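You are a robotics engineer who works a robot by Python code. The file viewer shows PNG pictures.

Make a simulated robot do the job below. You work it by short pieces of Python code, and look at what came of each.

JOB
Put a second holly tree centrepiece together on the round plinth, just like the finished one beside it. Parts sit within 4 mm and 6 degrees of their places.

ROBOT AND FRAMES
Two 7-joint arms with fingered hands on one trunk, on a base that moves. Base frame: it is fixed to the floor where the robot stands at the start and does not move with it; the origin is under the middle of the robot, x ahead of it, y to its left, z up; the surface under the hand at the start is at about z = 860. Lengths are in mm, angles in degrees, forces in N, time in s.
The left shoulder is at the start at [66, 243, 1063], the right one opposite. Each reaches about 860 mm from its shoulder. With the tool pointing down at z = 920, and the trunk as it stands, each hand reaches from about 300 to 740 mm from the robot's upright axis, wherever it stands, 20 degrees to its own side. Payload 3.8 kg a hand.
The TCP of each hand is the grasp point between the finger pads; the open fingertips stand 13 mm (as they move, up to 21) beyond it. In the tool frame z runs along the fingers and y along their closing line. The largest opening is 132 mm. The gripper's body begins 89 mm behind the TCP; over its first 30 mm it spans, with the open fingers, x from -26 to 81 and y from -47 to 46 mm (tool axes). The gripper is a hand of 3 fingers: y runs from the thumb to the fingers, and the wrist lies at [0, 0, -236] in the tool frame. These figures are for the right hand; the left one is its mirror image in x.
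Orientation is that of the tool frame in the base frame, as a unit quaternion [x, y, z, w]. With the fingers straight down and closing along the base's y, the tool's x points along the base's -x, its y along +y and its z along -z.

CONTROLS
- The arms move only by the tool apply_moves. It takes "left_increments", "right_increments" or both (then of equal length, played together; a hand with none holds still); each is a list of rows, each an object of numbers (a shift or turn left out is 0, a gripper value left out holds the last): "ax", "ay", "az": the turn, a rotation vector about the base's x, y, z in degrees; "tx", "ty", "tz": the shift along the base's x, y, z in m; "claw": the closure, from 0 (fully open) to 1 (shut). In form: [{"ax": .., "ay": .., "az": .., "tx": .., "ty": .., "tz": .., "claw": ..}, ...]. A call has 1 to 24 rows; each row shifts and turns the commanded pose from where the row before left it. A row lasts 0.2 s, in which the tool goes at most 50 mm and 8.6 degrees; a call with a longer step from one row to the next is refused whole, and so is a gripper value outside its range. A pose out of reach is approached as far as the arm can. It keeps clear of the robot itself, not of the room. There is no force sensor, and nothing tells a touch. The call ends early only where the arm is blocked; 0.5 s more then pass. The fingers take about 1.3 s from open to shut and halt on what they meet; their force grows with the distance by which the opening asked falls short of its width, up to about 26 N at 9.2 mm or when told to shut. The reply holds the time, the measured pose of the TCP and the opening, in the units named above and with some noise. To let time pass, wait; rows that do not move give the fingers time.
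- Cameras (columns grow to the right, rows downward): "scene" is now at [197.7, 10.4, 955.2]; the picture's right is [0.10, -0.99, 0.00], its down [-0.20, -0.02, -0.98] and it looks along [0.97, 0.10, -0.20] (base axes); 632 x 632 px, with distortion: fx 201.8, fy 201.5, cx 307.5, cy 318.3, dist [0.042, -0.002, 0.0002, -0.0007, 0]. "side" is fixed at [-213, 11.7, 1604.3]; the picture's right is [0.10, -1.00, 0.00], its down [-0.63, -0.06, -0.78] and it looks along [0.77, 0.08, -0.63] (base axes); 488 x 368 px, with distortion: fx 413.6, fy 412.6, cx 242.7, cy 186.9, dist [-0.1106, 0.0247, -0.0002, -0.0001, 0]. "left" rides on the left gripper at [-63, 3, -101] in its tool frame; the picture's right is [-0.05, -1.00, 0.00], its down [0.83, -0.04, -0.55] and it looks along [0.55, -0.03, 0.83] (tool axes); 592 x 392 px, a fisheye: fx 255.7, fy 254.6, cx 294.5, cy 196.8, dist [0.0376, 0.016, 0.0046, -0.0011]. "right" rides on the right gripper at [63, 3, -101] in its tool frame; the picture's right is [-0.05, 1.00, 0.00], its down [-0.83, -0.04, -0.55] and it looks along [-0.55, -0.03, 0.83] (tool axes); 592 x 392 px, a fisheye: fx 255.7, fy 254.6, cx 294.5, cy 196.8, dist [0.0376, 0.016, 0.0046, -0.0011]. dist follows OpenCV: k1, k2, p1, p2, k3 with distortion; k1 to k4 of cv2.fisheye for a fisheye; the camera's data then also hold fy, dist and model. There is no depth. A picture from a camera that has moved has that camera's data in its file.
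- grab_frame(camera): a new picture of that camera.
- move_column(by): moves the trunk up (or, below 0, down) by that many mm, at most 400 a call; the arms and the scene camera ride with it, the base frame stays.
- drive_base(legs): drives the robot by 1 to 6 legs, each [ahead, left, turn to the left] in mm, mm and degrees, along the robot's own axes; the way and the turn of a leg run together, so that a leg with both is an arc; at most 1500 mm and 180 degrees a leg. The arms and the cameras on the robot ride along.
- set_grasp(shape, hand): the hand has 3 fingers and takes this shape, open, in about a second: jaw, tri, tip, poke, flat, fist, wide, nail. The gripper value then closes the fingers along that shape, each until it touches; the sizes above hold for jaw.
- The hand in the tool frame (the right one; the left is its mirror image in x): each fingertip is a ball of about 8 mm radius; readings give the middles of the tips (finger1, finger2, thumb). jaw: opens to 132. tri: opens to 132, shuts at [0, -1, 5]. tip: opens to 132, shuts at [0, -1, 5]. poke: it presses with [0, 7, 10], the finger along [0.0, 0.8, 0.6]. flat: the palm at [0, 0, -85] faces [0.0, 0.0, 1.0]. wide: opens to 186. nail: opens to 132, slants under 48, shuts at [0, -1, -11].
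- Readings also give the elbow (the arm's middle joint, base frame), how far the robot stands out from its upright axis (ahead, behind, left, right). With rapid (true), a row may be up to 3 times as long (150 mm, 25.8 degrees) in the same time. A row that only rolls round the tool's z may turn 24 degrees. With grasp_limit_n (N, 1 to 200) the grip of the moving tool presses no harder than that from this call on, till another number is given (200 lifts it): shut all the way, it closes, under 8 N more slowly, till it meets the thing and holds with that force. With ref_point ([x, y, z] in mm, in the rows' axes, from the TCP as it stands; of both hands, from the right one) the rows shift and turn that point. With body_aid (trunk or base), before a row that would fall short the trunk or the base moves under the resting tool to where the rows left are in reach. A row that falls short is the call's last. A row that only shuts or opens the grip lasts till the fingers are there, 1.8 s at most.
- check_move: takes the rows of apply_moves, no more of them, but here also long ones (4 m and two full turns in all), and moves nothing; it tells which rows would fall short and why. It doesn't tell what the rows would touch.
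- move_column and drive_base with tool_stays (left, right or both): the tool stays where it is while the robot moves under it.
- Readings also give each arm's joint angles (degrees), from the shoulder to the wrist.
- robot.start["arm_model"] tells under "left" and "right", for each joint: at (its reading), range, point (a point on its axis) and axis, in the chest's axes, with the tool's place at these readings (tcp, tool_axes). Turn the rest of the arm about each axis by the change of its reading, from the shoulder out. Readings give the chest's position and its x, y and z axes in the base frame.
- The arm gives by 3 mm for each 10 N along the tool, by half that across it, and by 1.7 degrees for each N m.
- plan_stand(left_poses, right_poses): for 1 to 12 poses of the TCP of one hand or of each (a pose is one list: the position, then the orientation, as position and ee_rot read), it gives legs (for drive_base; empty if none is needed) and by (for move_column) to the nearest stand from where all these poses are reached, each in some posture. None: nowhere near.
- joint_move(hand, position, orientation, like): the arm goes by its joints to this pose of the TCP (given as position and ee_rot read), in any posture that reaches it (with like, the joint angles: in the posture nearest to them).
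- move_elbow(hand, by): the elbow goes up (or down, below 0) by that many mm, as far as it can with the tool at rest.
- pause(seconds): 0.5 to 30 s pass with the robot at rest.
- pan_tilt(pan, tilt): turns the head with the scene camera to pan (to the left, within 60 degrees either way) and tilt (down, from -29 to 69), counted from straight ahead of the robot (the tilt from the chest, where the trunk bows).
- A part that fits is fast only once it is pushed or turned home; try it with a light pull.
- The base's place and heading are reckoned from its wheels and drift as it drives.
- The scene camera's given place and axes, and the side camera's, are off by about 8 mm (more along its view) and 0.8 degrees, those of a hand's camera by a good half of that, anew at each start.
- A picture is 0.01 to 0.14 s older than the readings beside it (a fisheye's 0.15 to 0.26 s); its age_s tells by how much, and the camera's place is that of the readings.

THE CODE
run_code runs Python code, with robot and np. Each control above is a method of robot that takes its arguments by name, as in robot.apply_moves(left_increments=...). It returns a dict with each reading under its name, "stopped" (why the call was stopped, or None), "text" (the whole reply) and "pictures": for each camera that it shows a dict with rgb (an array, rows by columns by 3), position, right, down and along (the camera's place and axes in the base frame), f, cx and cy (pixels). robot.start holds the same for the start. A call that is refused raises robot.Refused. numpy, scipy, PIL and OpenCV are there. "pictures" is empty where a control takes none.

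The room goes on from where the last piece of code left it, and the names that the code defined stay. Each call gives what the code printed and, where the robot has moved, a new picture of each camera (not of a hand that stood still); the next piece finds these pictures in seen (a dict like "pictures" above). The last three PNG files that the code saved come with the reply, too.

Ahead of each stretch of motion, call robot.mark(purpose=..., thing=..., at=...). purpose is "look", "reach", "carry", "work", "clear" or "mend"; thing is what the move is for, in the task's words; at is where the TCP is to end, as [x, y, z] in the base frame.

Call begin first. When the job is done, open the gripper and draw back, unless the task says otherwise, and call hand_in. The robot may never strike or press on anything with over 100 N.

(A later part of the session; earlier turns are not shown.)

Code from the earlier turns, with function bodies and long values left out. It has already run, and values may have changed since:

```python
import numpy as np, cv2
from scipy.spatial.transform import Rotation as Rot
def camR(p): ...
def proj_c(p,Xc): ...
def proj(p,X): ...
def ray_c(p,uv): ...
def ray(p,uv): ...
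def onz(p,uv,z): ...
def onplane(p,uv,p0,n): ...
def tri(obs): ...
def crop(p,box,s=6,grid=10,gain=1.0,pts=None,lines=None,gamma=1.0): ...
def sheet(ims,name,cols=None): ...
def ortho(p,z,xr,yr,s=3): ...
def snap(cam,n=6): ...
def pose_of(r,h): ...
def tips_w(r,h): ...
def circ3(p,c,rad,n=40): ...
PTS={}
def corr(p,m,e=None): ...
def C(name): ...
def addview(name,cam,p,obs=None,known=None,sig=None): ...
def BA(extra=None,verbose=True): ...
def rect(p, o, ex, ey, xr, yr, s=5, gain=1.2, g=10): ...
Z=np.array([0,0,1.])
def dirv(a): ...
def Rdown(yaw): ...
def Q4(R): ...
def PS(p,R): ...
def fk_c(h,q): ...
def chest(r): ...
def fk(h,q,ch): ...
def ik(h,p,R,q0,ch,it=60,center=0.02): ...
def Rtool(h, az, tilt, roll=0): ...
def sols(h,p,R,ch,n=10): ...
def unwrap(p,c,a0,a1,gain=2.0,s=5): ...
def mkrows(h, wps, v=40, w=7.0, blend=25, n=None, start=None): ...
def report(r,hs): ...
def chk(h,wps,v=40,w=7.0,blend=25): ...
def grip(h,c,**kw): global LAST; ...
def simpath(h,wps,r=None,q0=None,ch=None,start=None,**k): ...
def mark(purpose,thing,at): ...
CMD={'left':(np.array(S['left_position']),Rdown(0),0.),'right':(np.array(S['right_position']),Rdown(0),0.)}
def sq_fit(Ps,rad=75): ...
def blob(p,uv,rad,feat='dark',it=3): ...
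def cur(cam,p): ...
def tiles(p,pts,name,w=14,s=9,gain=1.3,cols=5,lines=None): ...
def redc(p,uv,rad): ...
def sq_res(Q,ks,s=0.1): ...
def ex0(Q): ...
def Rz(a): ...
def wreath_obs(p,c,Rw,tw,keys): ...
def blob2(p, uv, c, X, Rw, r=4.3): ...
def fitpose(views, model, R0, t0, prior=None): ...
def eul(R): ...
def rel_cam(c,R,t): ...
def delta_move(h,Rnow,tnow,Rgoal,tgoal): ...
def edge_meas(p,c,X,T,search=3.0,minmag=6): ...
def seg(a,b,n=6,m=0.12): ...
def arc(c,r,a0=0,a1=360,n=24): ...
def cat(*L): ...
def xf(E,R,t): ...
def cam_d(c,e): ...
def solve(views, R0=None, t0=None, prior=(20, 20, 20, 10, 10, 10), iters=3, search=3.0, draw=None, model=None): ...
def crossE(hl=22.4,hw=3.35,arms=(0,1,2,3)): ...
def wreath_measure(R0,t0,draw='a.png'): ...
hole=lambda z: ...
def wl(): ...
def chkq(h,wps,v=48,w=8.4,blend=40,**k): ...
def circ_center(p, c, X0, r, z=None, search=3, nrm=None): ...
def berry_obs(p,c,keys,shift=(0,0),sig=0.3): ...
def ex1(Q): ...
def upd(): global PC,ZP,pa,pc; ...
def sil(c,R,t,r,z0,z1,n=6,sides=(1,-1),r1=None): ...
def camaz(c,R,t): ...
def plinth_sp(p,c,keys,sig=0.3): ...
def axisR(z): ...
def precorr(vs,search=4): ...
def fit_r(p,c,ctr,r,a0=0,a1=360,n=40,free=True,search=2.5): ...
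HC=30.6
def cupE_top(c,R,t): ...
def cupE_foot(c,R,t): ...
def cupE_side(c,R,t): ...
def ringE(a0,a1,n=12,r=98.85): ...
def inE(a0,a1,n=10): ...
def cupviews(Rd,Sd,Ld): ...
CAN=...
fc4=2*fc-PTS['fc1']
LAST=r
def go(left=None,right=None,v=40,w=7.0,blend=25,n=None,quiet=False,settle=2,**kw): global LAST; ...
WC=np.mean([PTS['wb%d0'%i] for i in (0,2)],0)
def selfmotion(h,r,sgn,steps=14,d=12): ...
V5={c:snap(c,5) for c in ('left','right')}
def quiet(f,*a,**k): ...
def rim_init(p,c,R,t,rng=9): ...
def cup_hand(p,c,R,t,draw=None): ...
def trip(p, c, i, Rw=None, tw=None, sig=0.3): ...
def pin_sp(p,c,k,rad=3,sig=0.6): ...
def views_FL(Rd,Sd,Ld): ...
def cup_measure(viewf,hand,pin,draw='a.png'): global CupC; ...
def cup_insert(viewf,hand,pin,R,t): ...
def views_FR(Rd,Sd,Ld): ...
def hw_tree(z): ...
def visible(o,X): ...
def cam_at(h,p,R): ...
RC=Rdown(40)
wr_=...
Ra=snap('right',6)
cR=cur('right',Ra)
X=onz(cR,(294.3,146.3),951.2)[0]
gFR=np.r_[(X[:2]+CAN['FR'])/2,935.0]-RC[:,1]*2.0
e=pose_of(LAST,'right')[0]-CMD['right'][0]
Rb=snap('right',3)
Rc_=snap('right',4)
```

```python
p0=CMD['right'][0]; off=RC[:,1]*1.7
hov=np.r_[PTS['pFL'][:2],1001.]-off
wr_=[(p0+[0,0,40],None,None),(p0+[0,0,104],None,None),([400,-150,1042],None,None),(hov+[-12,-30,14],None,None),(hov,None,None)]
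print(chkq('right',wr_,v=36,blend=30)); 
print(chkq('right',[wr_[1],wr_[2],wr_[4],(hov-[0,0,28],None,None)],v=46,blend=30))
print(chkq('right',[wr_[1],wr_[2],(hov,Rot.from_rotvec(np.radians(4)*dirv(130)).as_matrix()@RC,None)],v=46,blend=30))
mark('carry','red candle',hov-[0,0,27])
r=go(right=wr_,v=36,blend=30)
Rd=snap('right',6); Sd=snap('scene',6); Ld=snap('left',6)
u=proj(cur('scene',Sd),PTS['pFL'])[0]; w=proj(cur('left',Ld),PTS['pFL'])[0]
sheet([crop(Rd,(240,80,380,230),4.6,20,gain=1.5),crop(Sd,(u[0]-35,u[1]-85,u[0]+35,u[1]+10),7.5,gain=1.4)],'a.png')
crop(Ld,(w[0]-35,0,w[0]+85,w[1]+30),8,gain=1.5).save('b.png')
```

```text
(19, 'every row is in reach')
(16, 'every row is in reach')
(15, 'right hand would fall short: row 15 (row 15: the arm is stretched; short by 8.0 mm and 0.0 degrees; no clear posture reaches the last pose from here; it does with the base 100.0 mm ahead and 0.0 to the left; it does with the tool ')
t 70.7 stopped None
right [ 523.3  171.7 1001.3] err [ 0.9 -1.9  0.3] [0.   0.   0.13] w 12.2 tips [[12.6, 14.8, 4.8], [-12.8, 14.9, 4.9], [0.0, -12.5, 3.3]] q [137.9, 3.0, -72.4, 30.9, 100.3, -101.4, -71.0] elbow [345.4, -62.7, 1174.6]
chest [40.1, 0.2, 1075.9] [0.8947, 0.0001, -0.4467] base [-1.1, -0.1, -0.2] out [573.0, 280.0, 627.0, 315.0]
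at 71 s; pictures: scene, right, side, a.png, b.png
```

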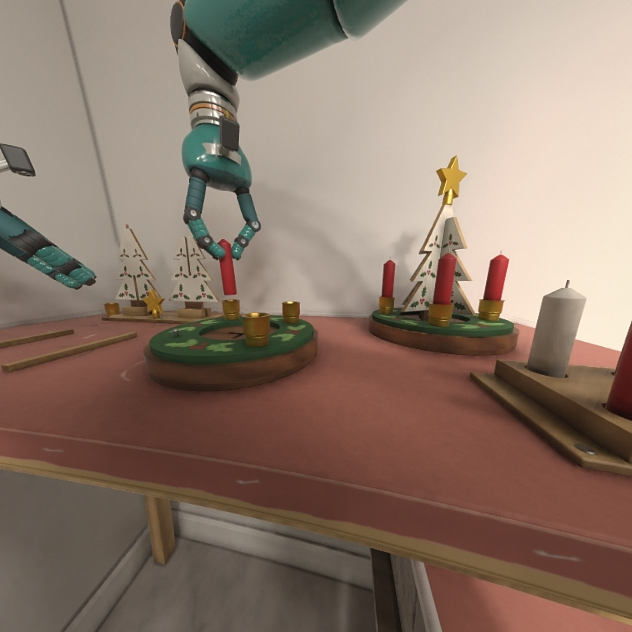

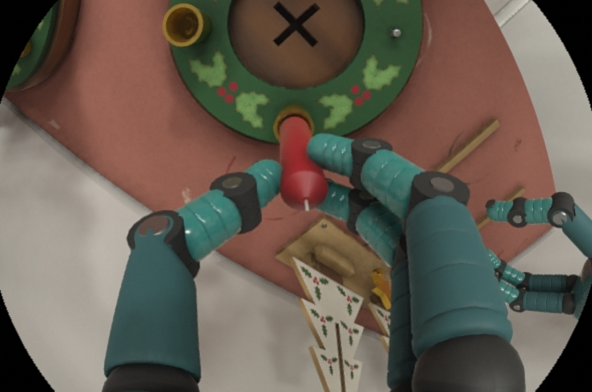

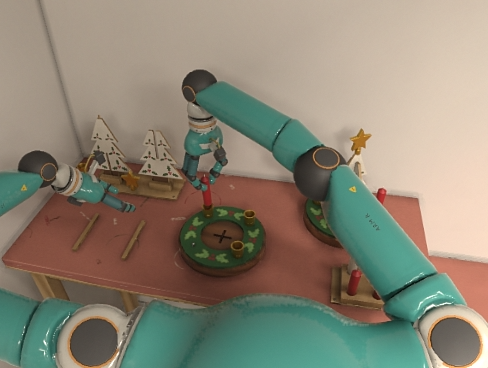

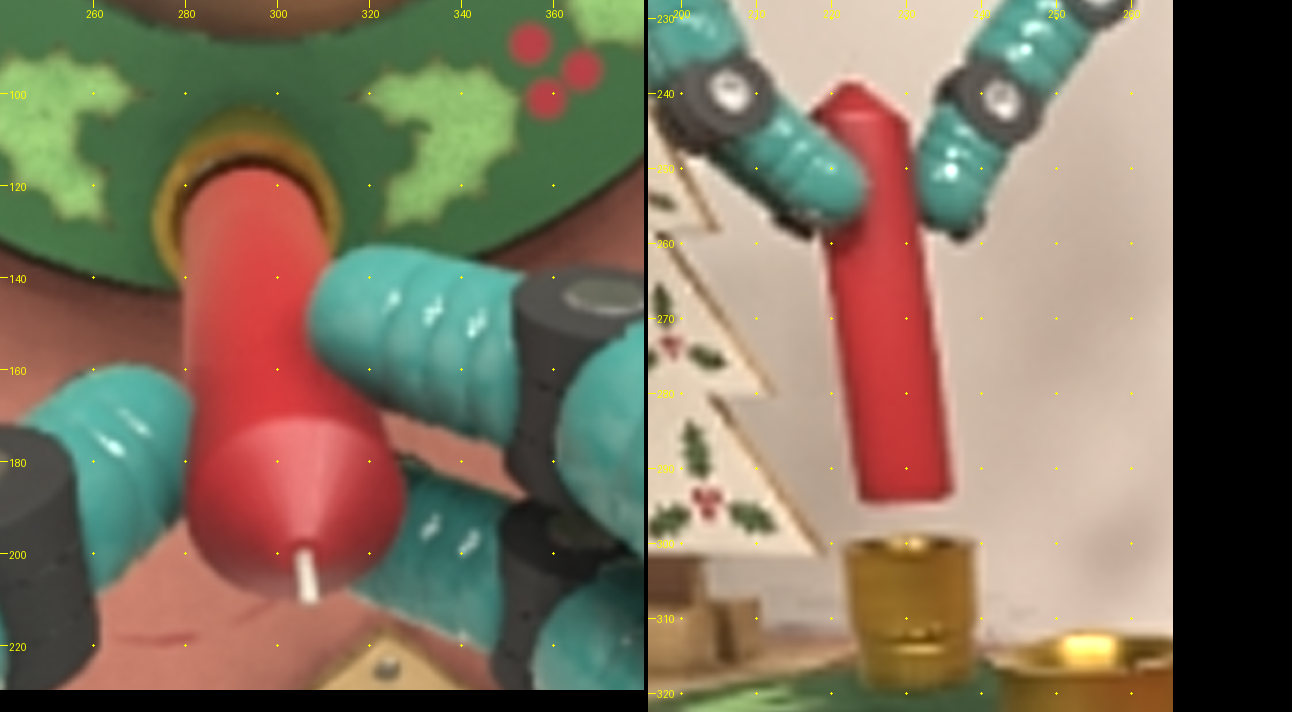

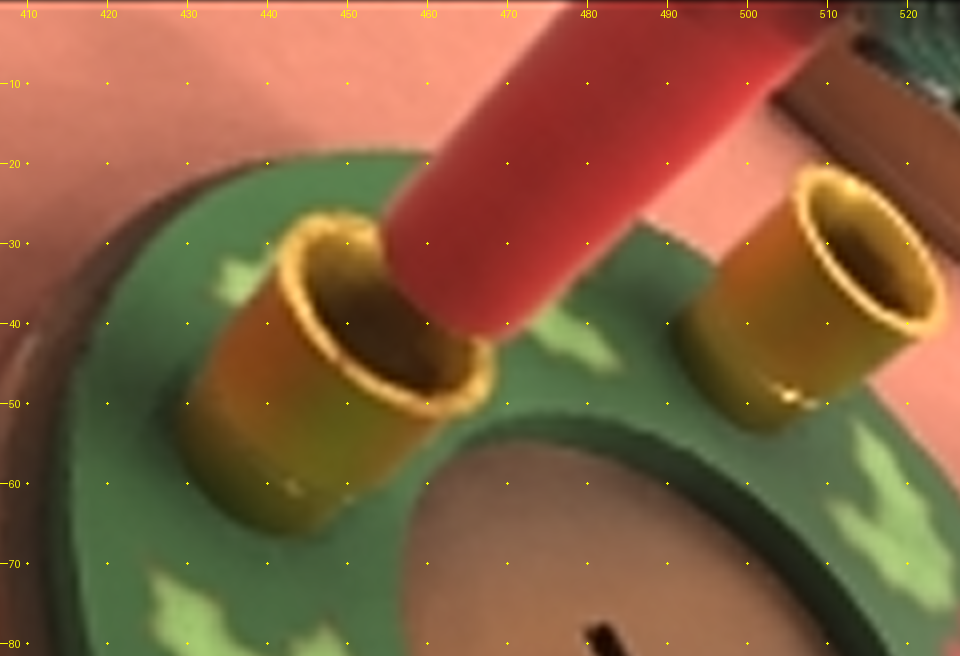

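```python
CR=9.9; CL=77.5; CM={'apex':np.array([0,0,85.0])}
def canE_hand(c,R,t):
    a=camaz(c,R,t); return cat(arc([0,0,0],CR,a-70,a+70,9),sil(c,R,t,CR,3,32,5),arc([0,0,CL],CR,a+60,a+300,14))
def canE_side(c,R,t,z1=50):
    a=camaz(c,R,t); return cat(arc([0,0,0],CR,a-70,a+70,7),sil(c,R,t,CR,3,z1,9))
def rimE(k,a0=0,a1=360,n=16): return arc(np.r_[CUP[k],WC[2]+HC],14.55,a0,a1,n)
CUP={k:PTS[k][:2]+[0.3,0.3] for k in ('pFL','pFR','pNR','pNL')}
def cupsil(c,k):
    t=np.r_[CUP[k],WC[2]]; return xf(cat(sil(c,np.eye(3),t,13.3,12,26,4),sil(c,np.eye(3),t,12,1,7,2)),np.eye(3),t)
def cviews_FL(Rd,Sd,Ld):
    cR=cur('right',Rd); cS=cur('scene',Sd); cL=cur('left',Ld)
    return [dict(p=Rd,c=cR,oe=canE_hand,se=cat(ringE(-50,25),ringE(62,160),inE(-130,130,20),crossE(22.3,3.2)),sp=trip(Rd,cR,0)+trip(Rd,cR,1),sig=(1,0.2),gain=1.5,box=(220,70,380,230)),
    dict(p=Sd,c=cS,oe=canE_side,se=cat(ringE(135,255,20),inE(110,190,8),cupsil(cS,'pFL'),cupsil(cS,'pFR')),sp=pin_sp(Sd,cS,'pNL',2.2),sig=(1,0.2),gain=1.4,box=(185,228,280,325)),
    dict(p=Ld,c=cL,oe=lambda c,R,t:canE_side(c,R,t,40),se=cat(crossE(22.3,3.2),ringE(20,220,20),rimE('pFL',60,240),rimE('pFR')),sp=trip(Ld,cL,1)+trip(Ld,cL,2),sig=(1,0.2),box=(415,0,530,100))]
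vs=precorr(cviews_FL(Rd,Sd,Ld))
apex,_=tri([(vs[0]['c'],(305.8,199.5)),(vs[1]['c'],(222.4,238.8))]); foot,res=tri([(vs[1]['c'],(230.1,293.7)),(vs[2]['c'],(463,34.5))]); print(apex,foot,np.linalg.norm(apex-foot),res)
Rcan=axisR(apex-foot)
Rcan,tcan,cs=solve(vs,Rcan,foot,prior=(10,10,10,8,8,0.01),search=3,iters=4,draw='a.png'); print('foot - cup',(tcan[:2]-CUP['pFL']).round(2),tcan[2]-WC[2]-HC,Rcan[:,2].round(3))
```

```text
[ 517.0731349   176.57853269 1017.17219224] [518.75429327 174.24279588 931.6726329 ] 85.54797839558532 [array([-0.6,  1. ]), array([ 1.2, -1.9])]
obj [519.83 173.97 932.46] [-1.6  -1.66  0.02] +- [0.15 0.16 0.29 0.2  0.19 0.01]
  view 0 [ 0.19 -0.4  -0.12  0.1   0.05  0.01] {'sp': (4, 0.45), 'se': (75, 0.36), 'oe': (32, 0.24)}
  view 1 [ 0.22 -0.1   0.31 -0.09  0.06  0.05] {'sp': (2, 0.41), 'se': (45, 0.19), 'oe': (25, 0.26)}
  view 2 [ 0.31 -0.13  5.21  0.76 -0.22 -0.2 ] {'sp': (4, 0.55), 'se': (82, 0.37), 'oe': (23, 0.99)}
foot - cup [-1.81 -1.19] 10.324721198864971 [-0.029  0.028  0.999]
at 71 s; pictures: a.png
```

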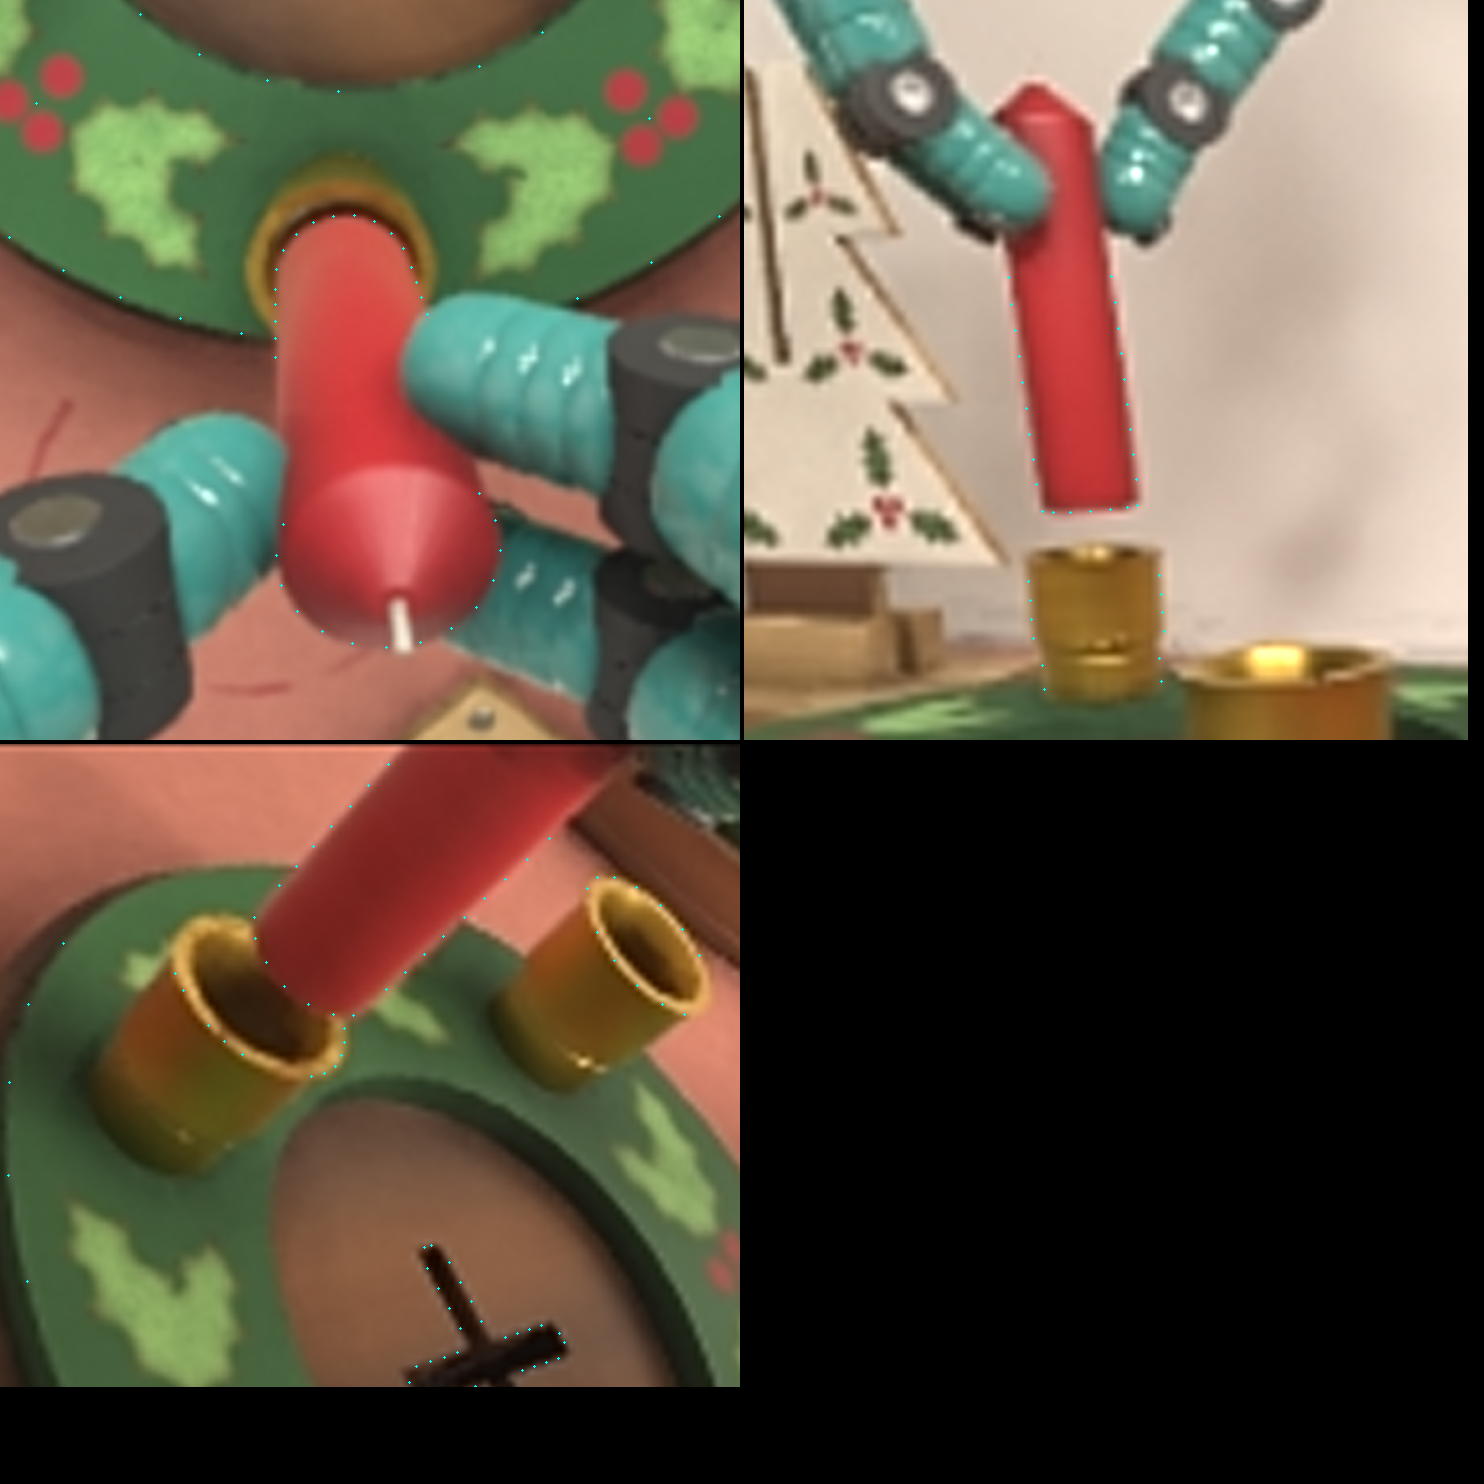

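```python
def cviews_FL(Rd,Sd,Ld,inn=False):
    cR=cur('right',Rd); cS=cur('scene',Sd); cL=cur('left',Ld)
    return [dict(p=Rd,c=cR,oe=canE_hand,se=cat(ringE(-50,25),ringE(62,160),inE(-130,130,20),crossE(22.3,3.2)),sp=trip(Rd,cR,0)+trip(Rd,cR,1),sig=(1,0.2),gain=1.5,box=(220,70,380,230)),
    dict(p=Sd,c=cS,oe=canE_side,se=cat(ringE(135,255,20),inE(110,190,8),cupsil(cS,'pFL'),cupsil(cS,'pFR')),sp=pin_sp(Sd,cS,'pNL',2.2),sig=(1,0.2),gain=1.4,box=(185,228,280,325)),
    dict(p=Ld,c=cL,oe=lambda c,R,t:canE_side(c,R,t,40),se=cat(crossE(22.3,3.2),ringE(20,220,20)),sp=trip(Ld,cL,1)+trip(Ld,cL,2),sig=(1,0.2),box=(415,0,530,100))]
vs=precorr(cviews_FL(Rd,Sd,Ld))
Rcan,tcan,cs=solve(vs,Rcan,tcan,prior=(10,10,10,8,8,0.01),search=3,iters=4); print('foot - cup',(tcan[:2]-CUP['pFL']).round(2),tcan[2]-WC[2]-HC,Rcan[:,2].round(3))
CanC=rel_cam(cs[0],Rcan,tcan); ZF=WC[2]+13
def can_insert(k,R,t):
    p,Rr=delta_move('right',axisR(R[:,2]),t,np.eye(3),np.r_[CUP[k],WC[2]+HC+2.5])
    wp=[(p,Rr,None),(p-[0,0,HC+2.5-13+2.0],None,None)]
    print(chkq('right',wp,v=5,w=2,blend=0))
    return go(right=wp,v=4.5,w=1.2,blend=0)
def can_in(viewf,k,draw='a.png'):
    D={c:snap(c,6) for c in ('right','scene','left')}
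    vs=precorr(viewf(D['right'],D['scene'],D['left'])); c0=vs[0]['c']
    vs[0]['oe']=lambda c,R,t:cat(sil(c,R,t,CR,24,40,4),arc([0,0,CL],CR,camaz(c,R,t)+60,camaz(c,R,t)+300,14))
    for v in vs[1:]: v['oe']=lambda c,R,t:sil(c,R,t,CR,22,52,9)
    R,t,cs=solve(vs,camR(c0)@CanC[0],c0['position']+camR(c0)@CanC[1],prior=(10,10,10,8,8,0.01),search=3,iters=4,draw=draw)
    print('foot - cup',(t[:2]-CUP[k]).round(2),'foot above wreath %.1f'%(t[2]-WC[2]),R[:,2].round(3)); return R,t
r=can_insert('pFL',Rcan,tcan)
Rcan,tcan=can_in(cviews_FL,'pFL')
```

```text
obj [519.66 173.88 933.02] [-1.43 -1.88  0.01] +- [0.15 0.16 0.3  0.2  0.19 0.01]
  view 0 [-0.02 -0.46 -0.12  0.12 -0.01  0.02] {'sp': (4, 0.51), 'se': (75, 0.34), 'oe': (32, 0.28)}
  view 1 [-0.03 -0.16  0.02 -0.05 -0.03  0.04] {'sp': (2, 0.35), 'se': (45, 0.21), 'oe': (25, 0.31)}
  view 2 [-0.15  0.14  0.23  0.01 -0.06  0.  ] {'sp': (4, 0.46), 'se': (58, 0.13), 'oe': (23, 0.86)}
foot - cup [-1.98 -1.28] 10.885854384580533 [-0.033  0.025  0.999]
(9, 'every row is in reach')
t 73.2 stopped None
right [526.4 172.  973.4] err [-0.2 -1.1  3. ] [0.09 0.01 0.24] w 12.9 tips [[11.9, 13.7, 4.6], [-12.0, 13.8, 3.9], [0.1, -12.2, 4.3]] q [134.1, 3.7, -71.7, 32.8, 99.6, -99.1, -70.9] elbow [357.8, -68.6, 1152.3]
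chest [39.7, 0.2, 1076.0] [0.8949, 0.0001, -0.4462] base [-1.1, -0.1, -0.2] out [585.0, 280.0, 626.0, 315.0]
obj [520.49 174.86 904.89] [-0.58  1.3  -0.  ] +- [0.44 0.4  0.59 0.53 0.57 0.01]
  view 0 [ 0.1  -0.   -0.02  0.    0.03  0.01] {'sp': (4, 0.47), 'se': (66, 0.23), 'oe': (19, 0.36)}
  view 1 [-0.07 -0.02 -0.06  0.02 -0.01 -0.01] {'sp': (2, 0.05), 'se': (49, 0.17), 'oe': (18, 0.2)}
  view 2 [-0.39  0.01 -0.1  -0.02 -0.09  0.02] {'sp': (4, 0.39), 'se': (59, 0.18), 'oe': (18, 0.57)}
foot - cup [-1.15 -0.3 ] foot above wreath 13.4 [0.023 0.01  1.   ]
at 73 s; pictures: scene, right, side, a.png
```

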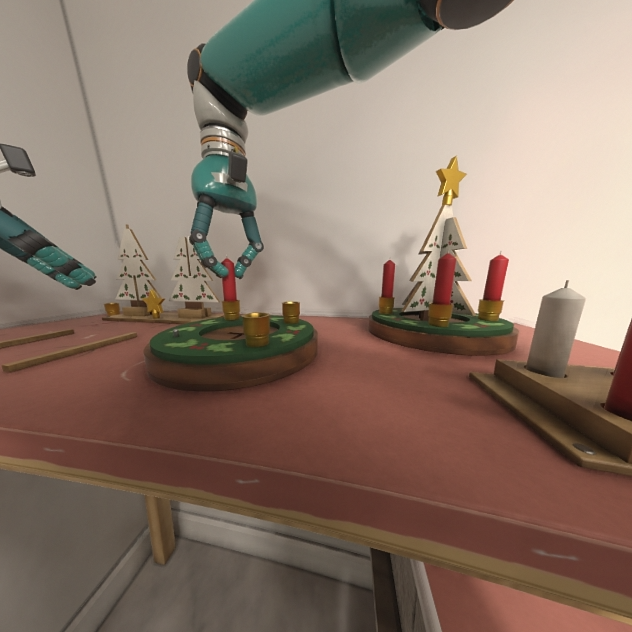

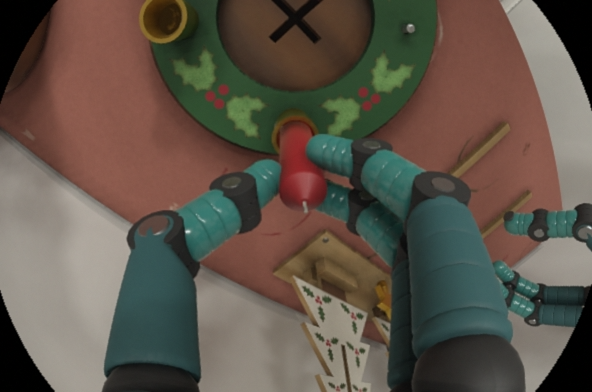

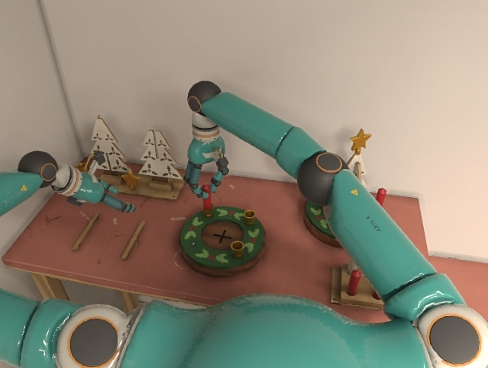

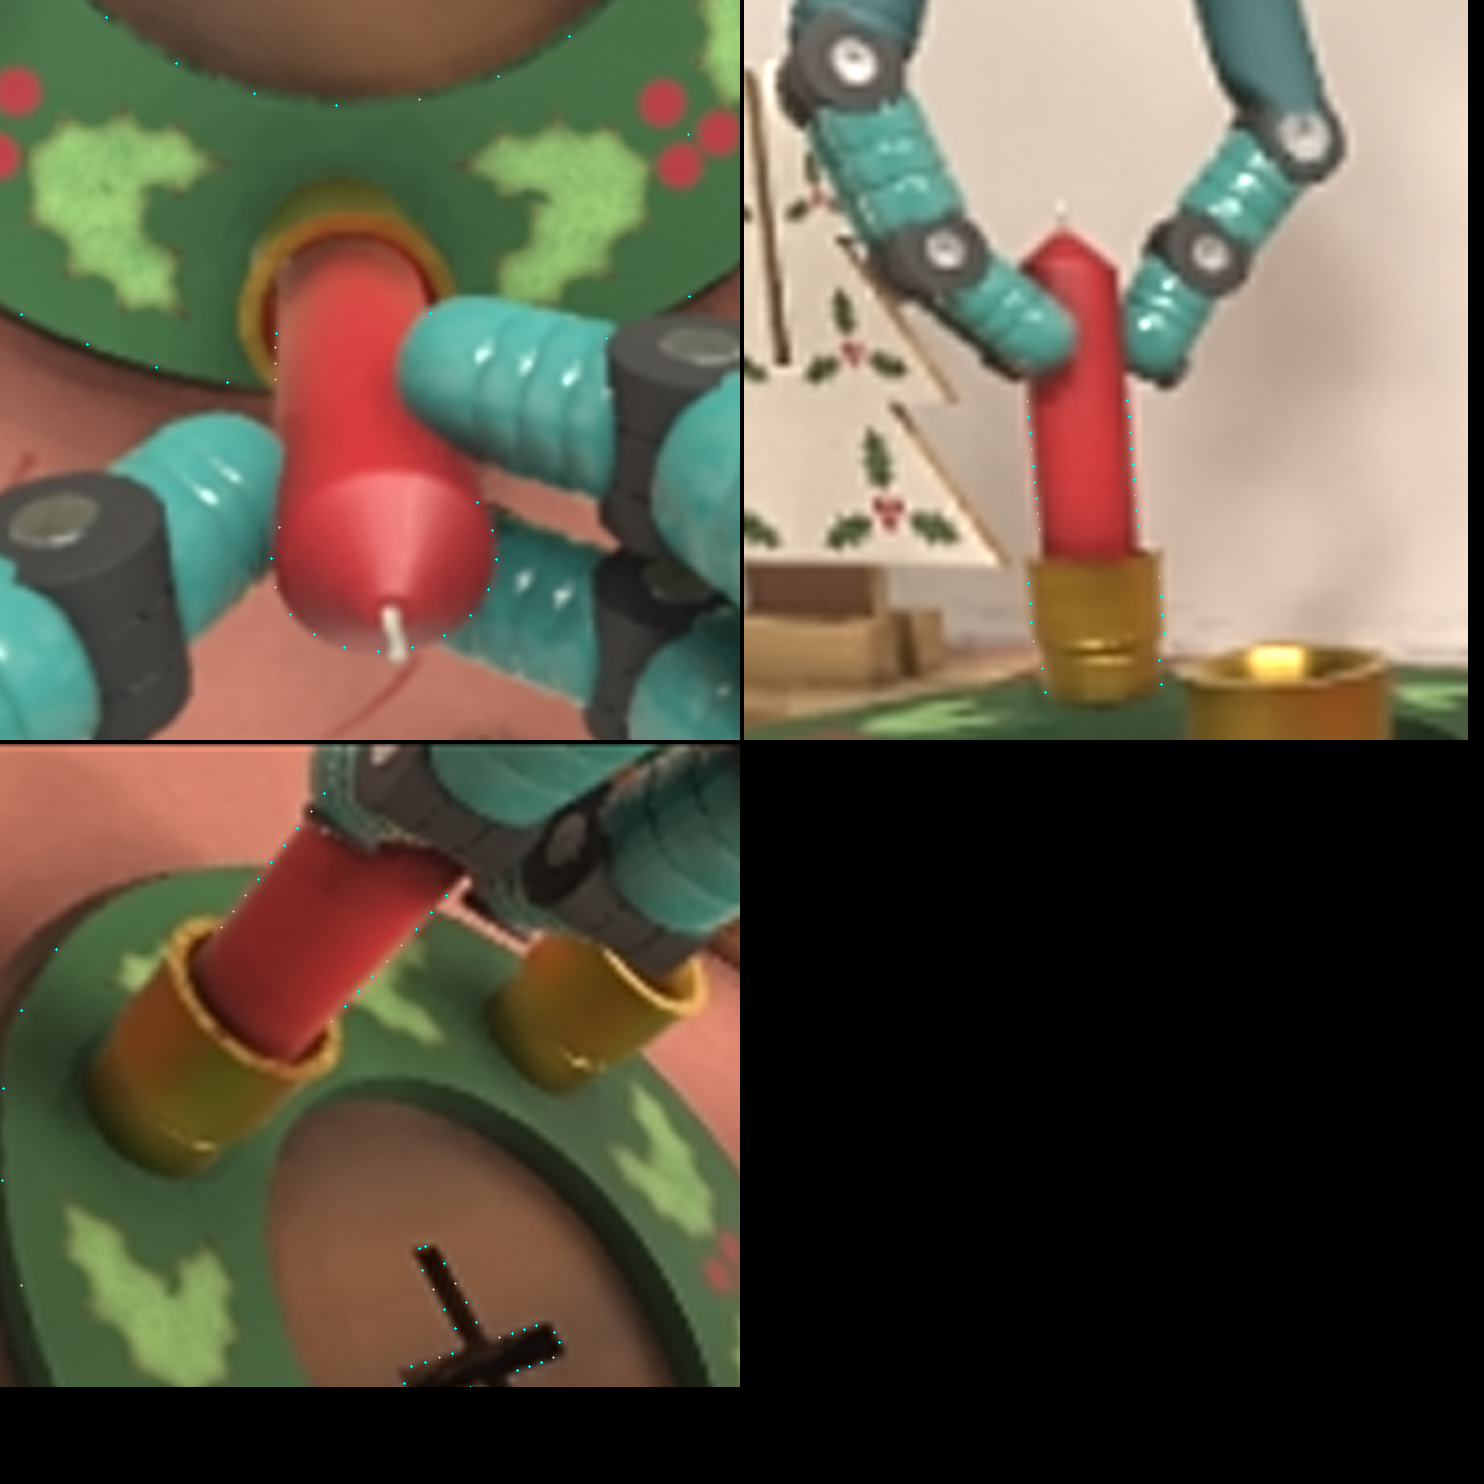

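```python
gFM=np.r_[CAN['FM']+[-0.5,0],935.0]-RC[:,1]*1.6
p0=CMD['right'][0]+[0,0,2.5]
wr_=[(p0+[-10,-9,22],None,None),(p0+[-60,-60,40],RC,None),([400,-130,1005],RC,0.7),(gFM+[0,0,55],RC,0.7),(gFM,RC,0.7)]
print(chkq('right',wr_,v=34,blend=26))
mark('clear','red candle',p0+[-60,-60,40])
r=go(right=[(p0,None,0.68)],n=3,quiet=True,settle=1)
mark('reach','red candle',gFM)
r=go(right=wr_[:-1]+[(gFM+[0,0,38],RC,0.7)],v=34,blend=26)
Ra=snap('right',4); cR=cur('right',Ra); uv=proj(cR,np.r_[CAN['FM'],951.2])[0]
crop(Ra,(220,90,400,230),6,20,gain=1.3,pts=uv).save('a.png')
```

```text
(17, 'every row is in reach')
t 78.5 stopped None
right [ 377.2 -223.3  973.9] err [-1.4 -0.3  0.9] [-0.08  0.22  0.35] w 41.4 tips [[12.2, 27.5, 4.8], [-11.5, 28.0, 4.7], [-0.4, -29.2, 4.7]] q [111.6, 86.5, -58.7, 129.7, 112.6, -97.2, -58.0] elbow [262.3, -494.5, 1163.1]
chest [40.0, 0.4, 1076.2] [0.8949, 0.0, -0.4463] base [-1.1, -0.1, -0.2] out [524.0, 280.0, 627.0, 558.0]
at 79 s; pictures: scene, right, side, a.png
```

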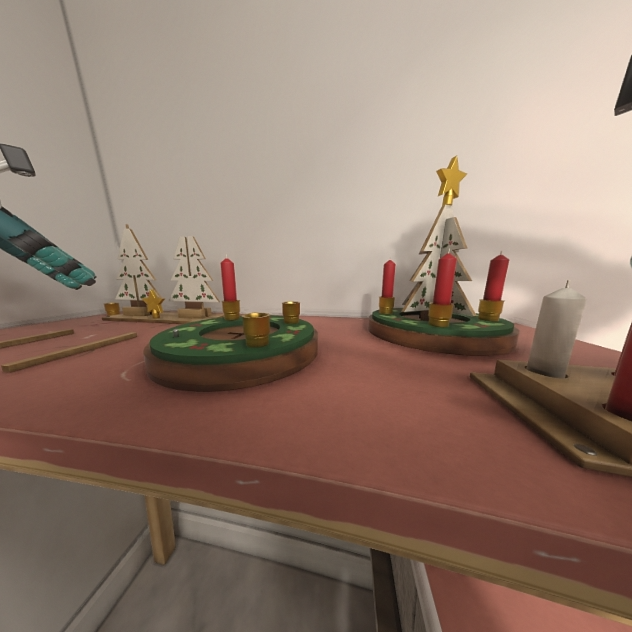

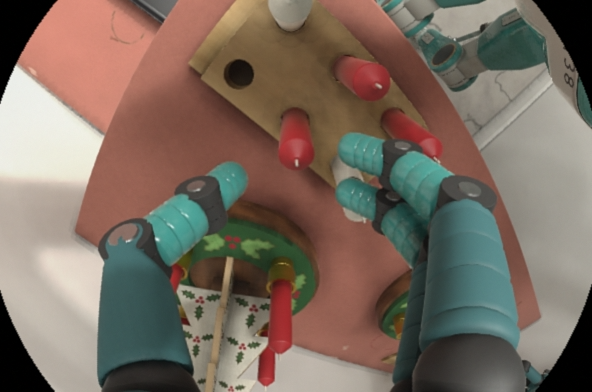

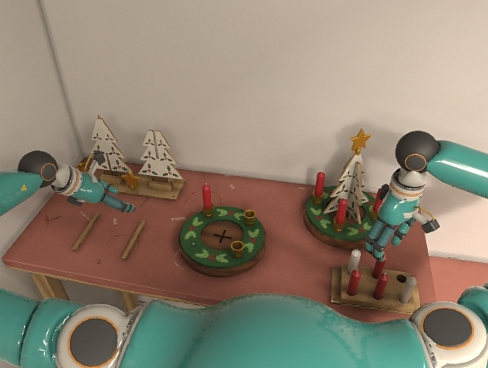

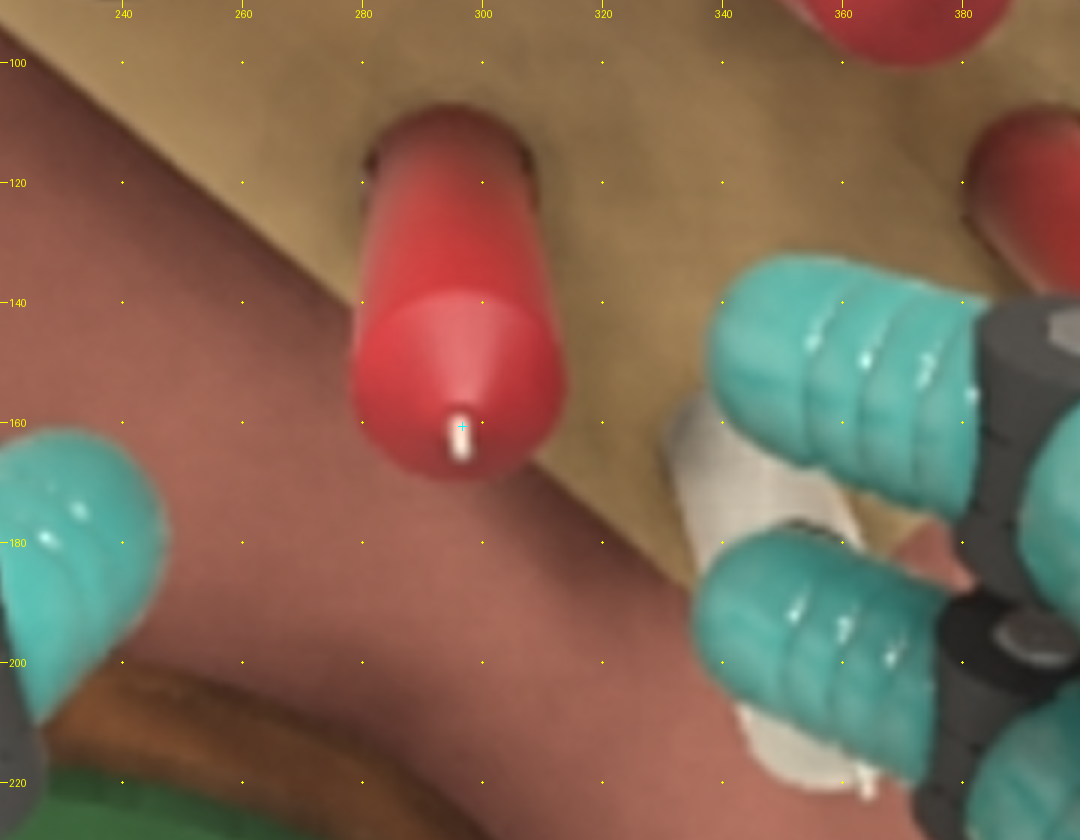

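```python
e=pose_of(LAST,'right')[0]-CMD['right'][0]
r=go(right=[(gFM-0.5*e,None,None)],v=18,settle=0,quiet=True)
r=grip('right',1.0)
assert 9<r['right_grip_width']<18
pR,RR_=pose_of(LAST,'right')
def can_hover(k,Rh,z=1000.):
    # allow for the lean the candle took in the hand last time
    Rg=Rot.from_rotvec(np.radians(2.3)*np.cross(Rh[:,1],Z)).as_matrix()@Rh
    return np.r_[CUP[k],z]-Rh[:,1]*3.0+Rh[:,0]*(-2.0),Rg
hov,Rh=can_hover('pFR',RC)
p0=CMD['right'][0]
wr_=[(p0+[0,0,40],None,None),(p0+[0,0,104],None,None),([405,-140,1040],None,None),(hov+[-14,-28,14],Rh,None),(hov,Rh,None)]
print(chkq('right',wr_,v=36,blend=30))
mark('carry','red candle',hov-[0,0,27])
r=go(right=wr_,v=36,blend=30)
def cviews_FR(Rd,Sd,Ld):
    cR=cur('right',Rd); cS=cur('scene',Sd); cL=cur('left',Ld)
    return [dict(p=Rd,c=cR,oe=canE_hand,se=cat(ringE(-170,-65),inE(-200,-30,20),crossE(22.3,3.2)),sp=trip(Rd,cR,3)+trip(Rd,cR,2),sig=(1,0.2),gain=1.5,box=(220,50,400,230)),
    dict(p=Sd,c=cS,oe=canE_side,se=cat(ringE(135,255,20),inE(110,190,8),cupsil(cS,'pFL'),cupsil(cS,'pFR')),sp=pin_sp(Sd,cS,'pNL',2.2),sig=(1,0.2),gain=1.4,box=(245,218,345,325)),
    dict(p=Ld,c=cL,oe=lambda c,R,t:canE_side(c,R,t,25),se=cat(crossE(22.3,3.2),ringE(20,220,20)),sp=trip(Ld,cL,1)+trip(Ld,cL,2),sig=(1,0.2),box=(465,0,580,100))]
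def can_measure(viewf,k,draw='a.png',search=4):
    global CanC
    D={c:snap(c,6) for c in ('right','scene','left')}
    vs=precorr(viewf(D['right'],D['scene'],D['left'])); c0=vs[0]['c']
    R,t,_=quiet(solve,[dict(p=vs[0]['p'],c=c0,oe=canE_hand,sig=(0.001,0.001))],camR(c0)@CanC[0],c0['position']+camR(c0)@CanC[1],prior=(3,3,1,4,4,0.01),search=5,iters=4)
    R,t,cs=solve(vs,R,t,prior=(10,10,10,8,8,0.01),search=search,iters=4,draw=draw); CanC=rel_cam(cs[0],R,t)
    print('foot - cup',(t[:2]-CUP[k]).round(2),'over rim %.1f'%(t[2]-WC[2]-HC),R[:,2].round(3)); return R,t
Rcan,tcan=can_measure(cviews_FR,'pFR')
```

```text
t 81.9 stopped None
right [ 379.4 -223.2  934.4] err [ 0.1 -0.3 -0.1] [-0.08  0.22  0.35] w 12.9 tips [[11.7, 16.1, 3.5], [-11.4, 15.4, 5.2], [-0.1, -10.9, 3.3]] q [106.7, 86.3, -60.5, 132.2, 107.2, -93.1, -57.7] elbow [266.8, -499.2, 1146.3]
chest [40.0, 0.4, 1076.2] [0.8949, 0.0, -0.4463] base [-1.1, -0.1, -0.2] out [524.0, 280.0, 627.0, 562.0]
(14, 'every row is in reach')
t 85.5 stopped None
right [508.3  69.5 999.7] err [ 0.8 -0.3 -0.3] [-0.16 -0.17  0.13] w 12.7 tips [[12.2, 15.0, 4.1], [-11.4, 15.4, 5.2], [-0.1, -10.9, 3.3]] q [129.3, 28.7, -69.3, 70.9, 103.0, -100.4, -57.3] elbow [400.0, -205.9, 1171.5]
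chest [40.7, 0.6, 1075.6] [0.8942, 0.0, -0.4477] base [-1.1, -0.1, -0.2] out [560.0, 280.0, 627.0, 299.0]
obj [503.27  72.42 932.09] [-1.13 -0.53  0.03] +- [0.17 0.16 0.27 0.22 0.2  0.01]
  view 0 [-0.28  0.04 -0.19  0.01 -0.06 -0.02] {'sp': (4, 0.44), 'se': (67, 0.21), 'oe': (29, 0.24)}
  view 1 [-0.42 -0.24 -0.05 -0.02 -0.08  0.01] {'sp': (2, 0.38), 'se': (46, 0.22), 'oe': (25, 0.33)}
  view 2 [-0.19 -0.07 -0.14 -0.01  0.01  0.05] {'sp': (4, 0.33), 'se': (59, 0.17), 'oe': (25, 0.93)}
foot - cup [-0.72  1.63] over rim 10.0 [-0.009  0.02   1.   ]
at 86 s; pictures: scene, right, side, a.png
```

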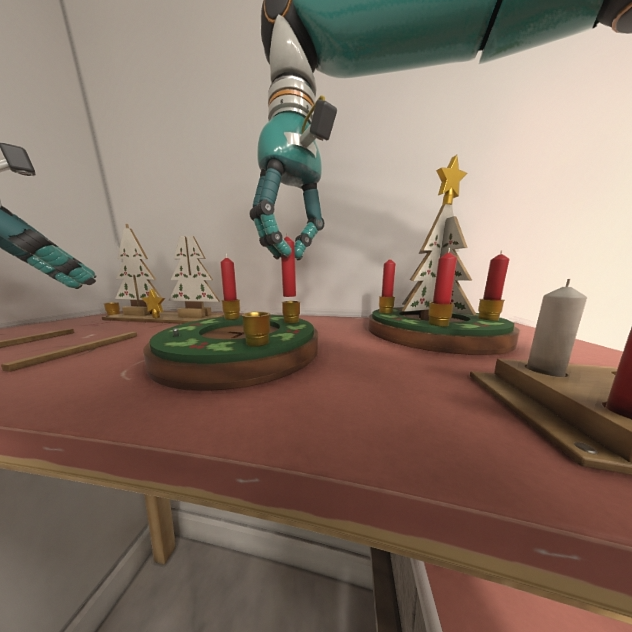

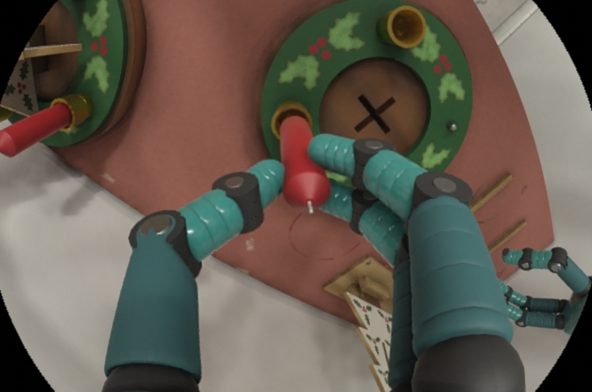

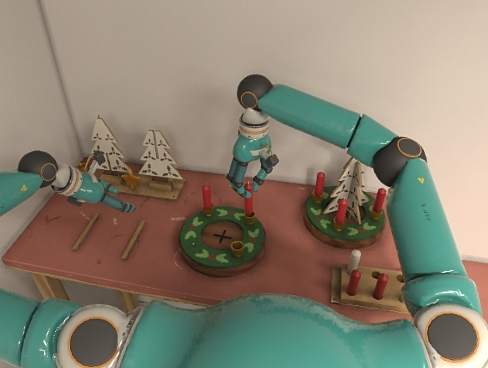

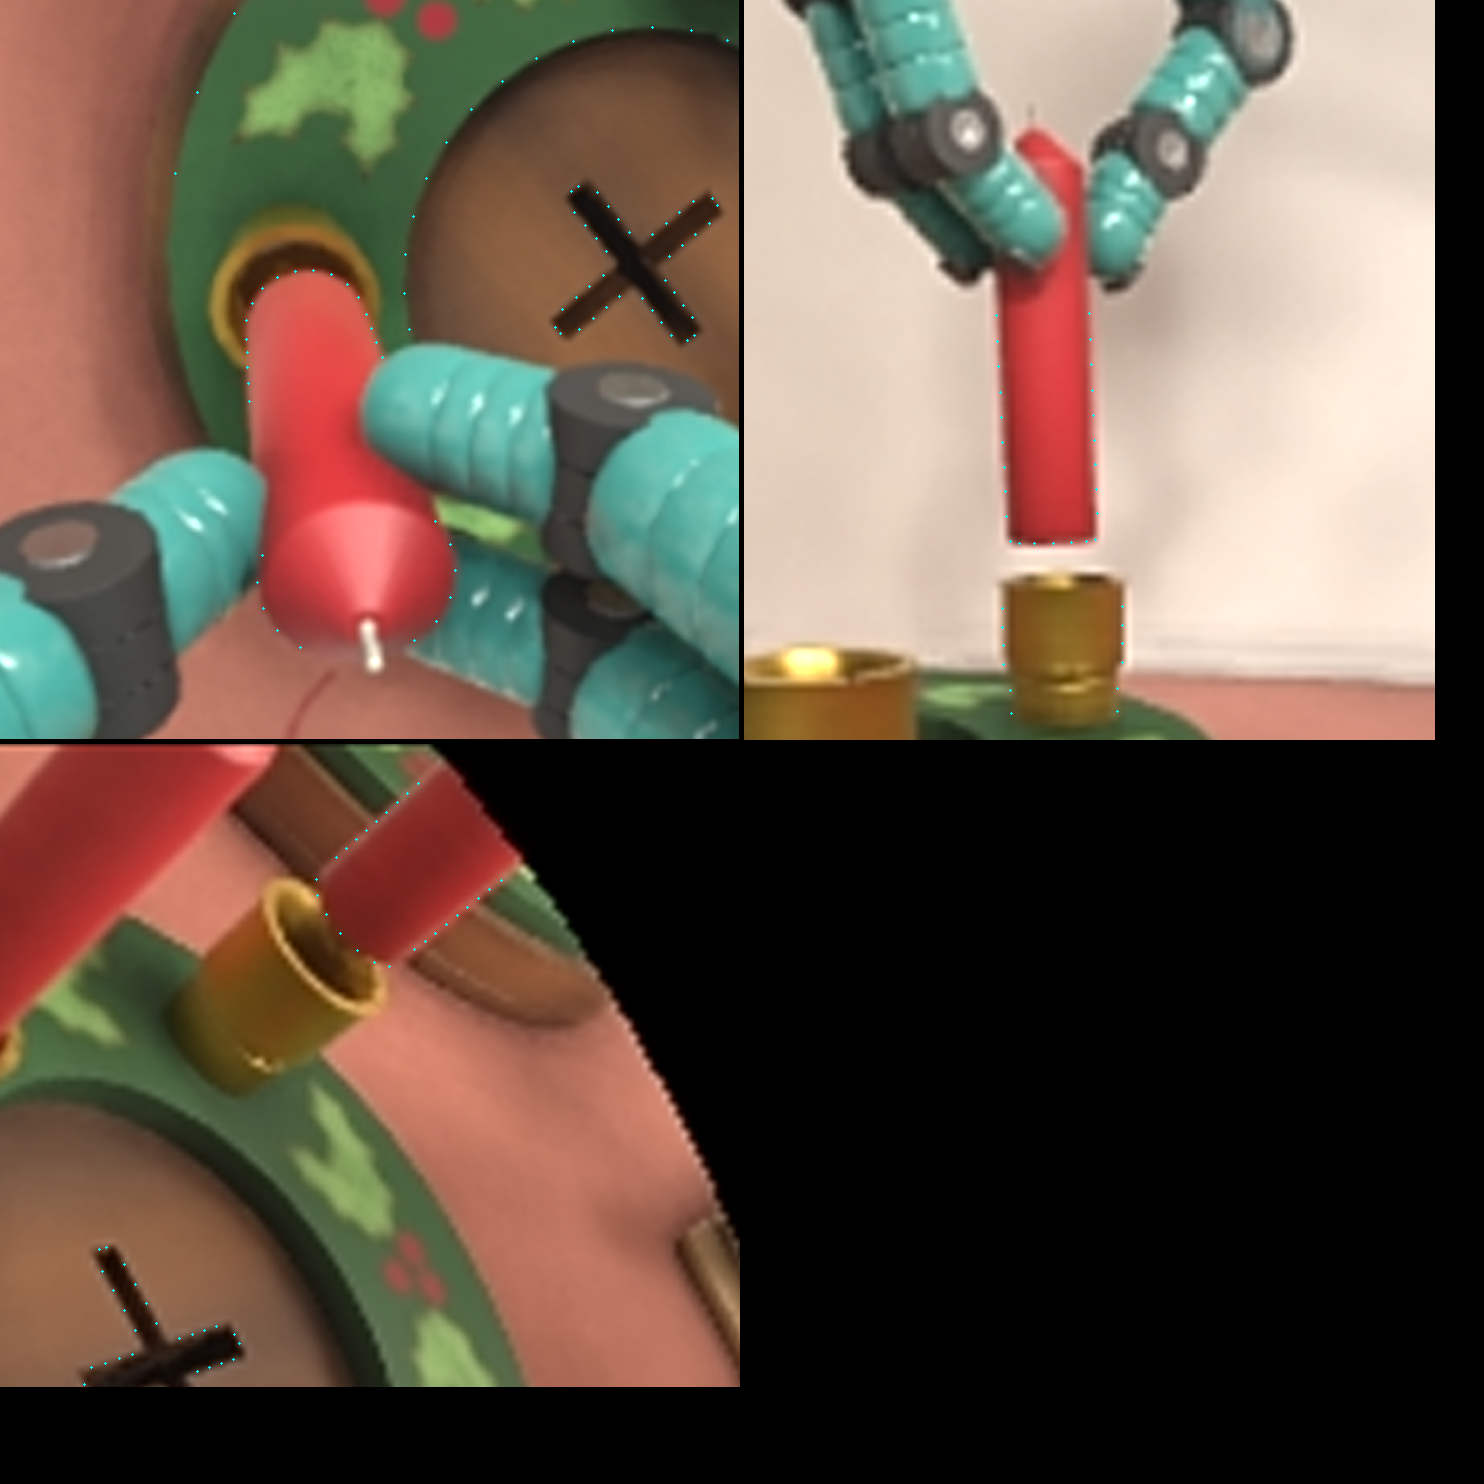

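```python
r=can_insert('pFR',Rcan,tcan)
Rcan,tcan=can_in(cviews_FR,'pFR')
# measure the two tree panels from the views taken so far
Lp=V5['left']; c=cur('left',Lp)
crop(Lp,(0,0,320,175),4.8,20,gain=1.1,pts=proj(c,[PTS[k] for k in ('A1L','A1R','B1L','B2L','B2R','star','cup4')])).save('b.png')
```

```text
(9, 'every row is in reach')
t 87.8 stopped None
right [510.   66.9 973.6] err [1.2 0.1 3.3] [-0.19 -0.06  0.28] w 12.3 tips [[12.2, 15.0, 4.1], [-11.3, 16.2, 3.6], [-0.2, -11.1, 3.4]] q [126.0, 29.6, -69.4, 73.5, 101.5, -97.9, -56.9] elbow [402.3, -215.4, 1152.8]
chest [40.2, 0.5, 1075.7] [0.8944, 0.0, -0.4472] base [-1.1, -0.1, -0.2] out [564.0, 280.0, 627.0, 304.0]
obj [504.9   71.97 906.91] [ 1.51 -0.92  0.09] +- [0.5  0.42 0.74 0.55 0.61 0.01]
  view 0 [-0.42  0.17  0.08 -0.05 -0.11 -0.03] {'sp': (4, 0.71), 'se': (65, 0.26), 'oe': (17, 0.7)}
  view 1 [-0.21 -0.1  -0.05  0.04 -0.01 -0.01] {'sp': (2, 0.34), 'se': (44, 0.2), 'oe': (18, 0.22)}
  view 2 [-0.31 -0.02 -0.14 -0.02  0.01  0.09] {'sp': (4, 0.23), 'se': (59, 0.2), 'oe': (18, 1.02)}
foot - cup [0.9  1.18] foot above wreath 15.4 [-0.016 -0.026  1.   ]
at 88 s; pictures: scene, right, side, a.png, b.png
```

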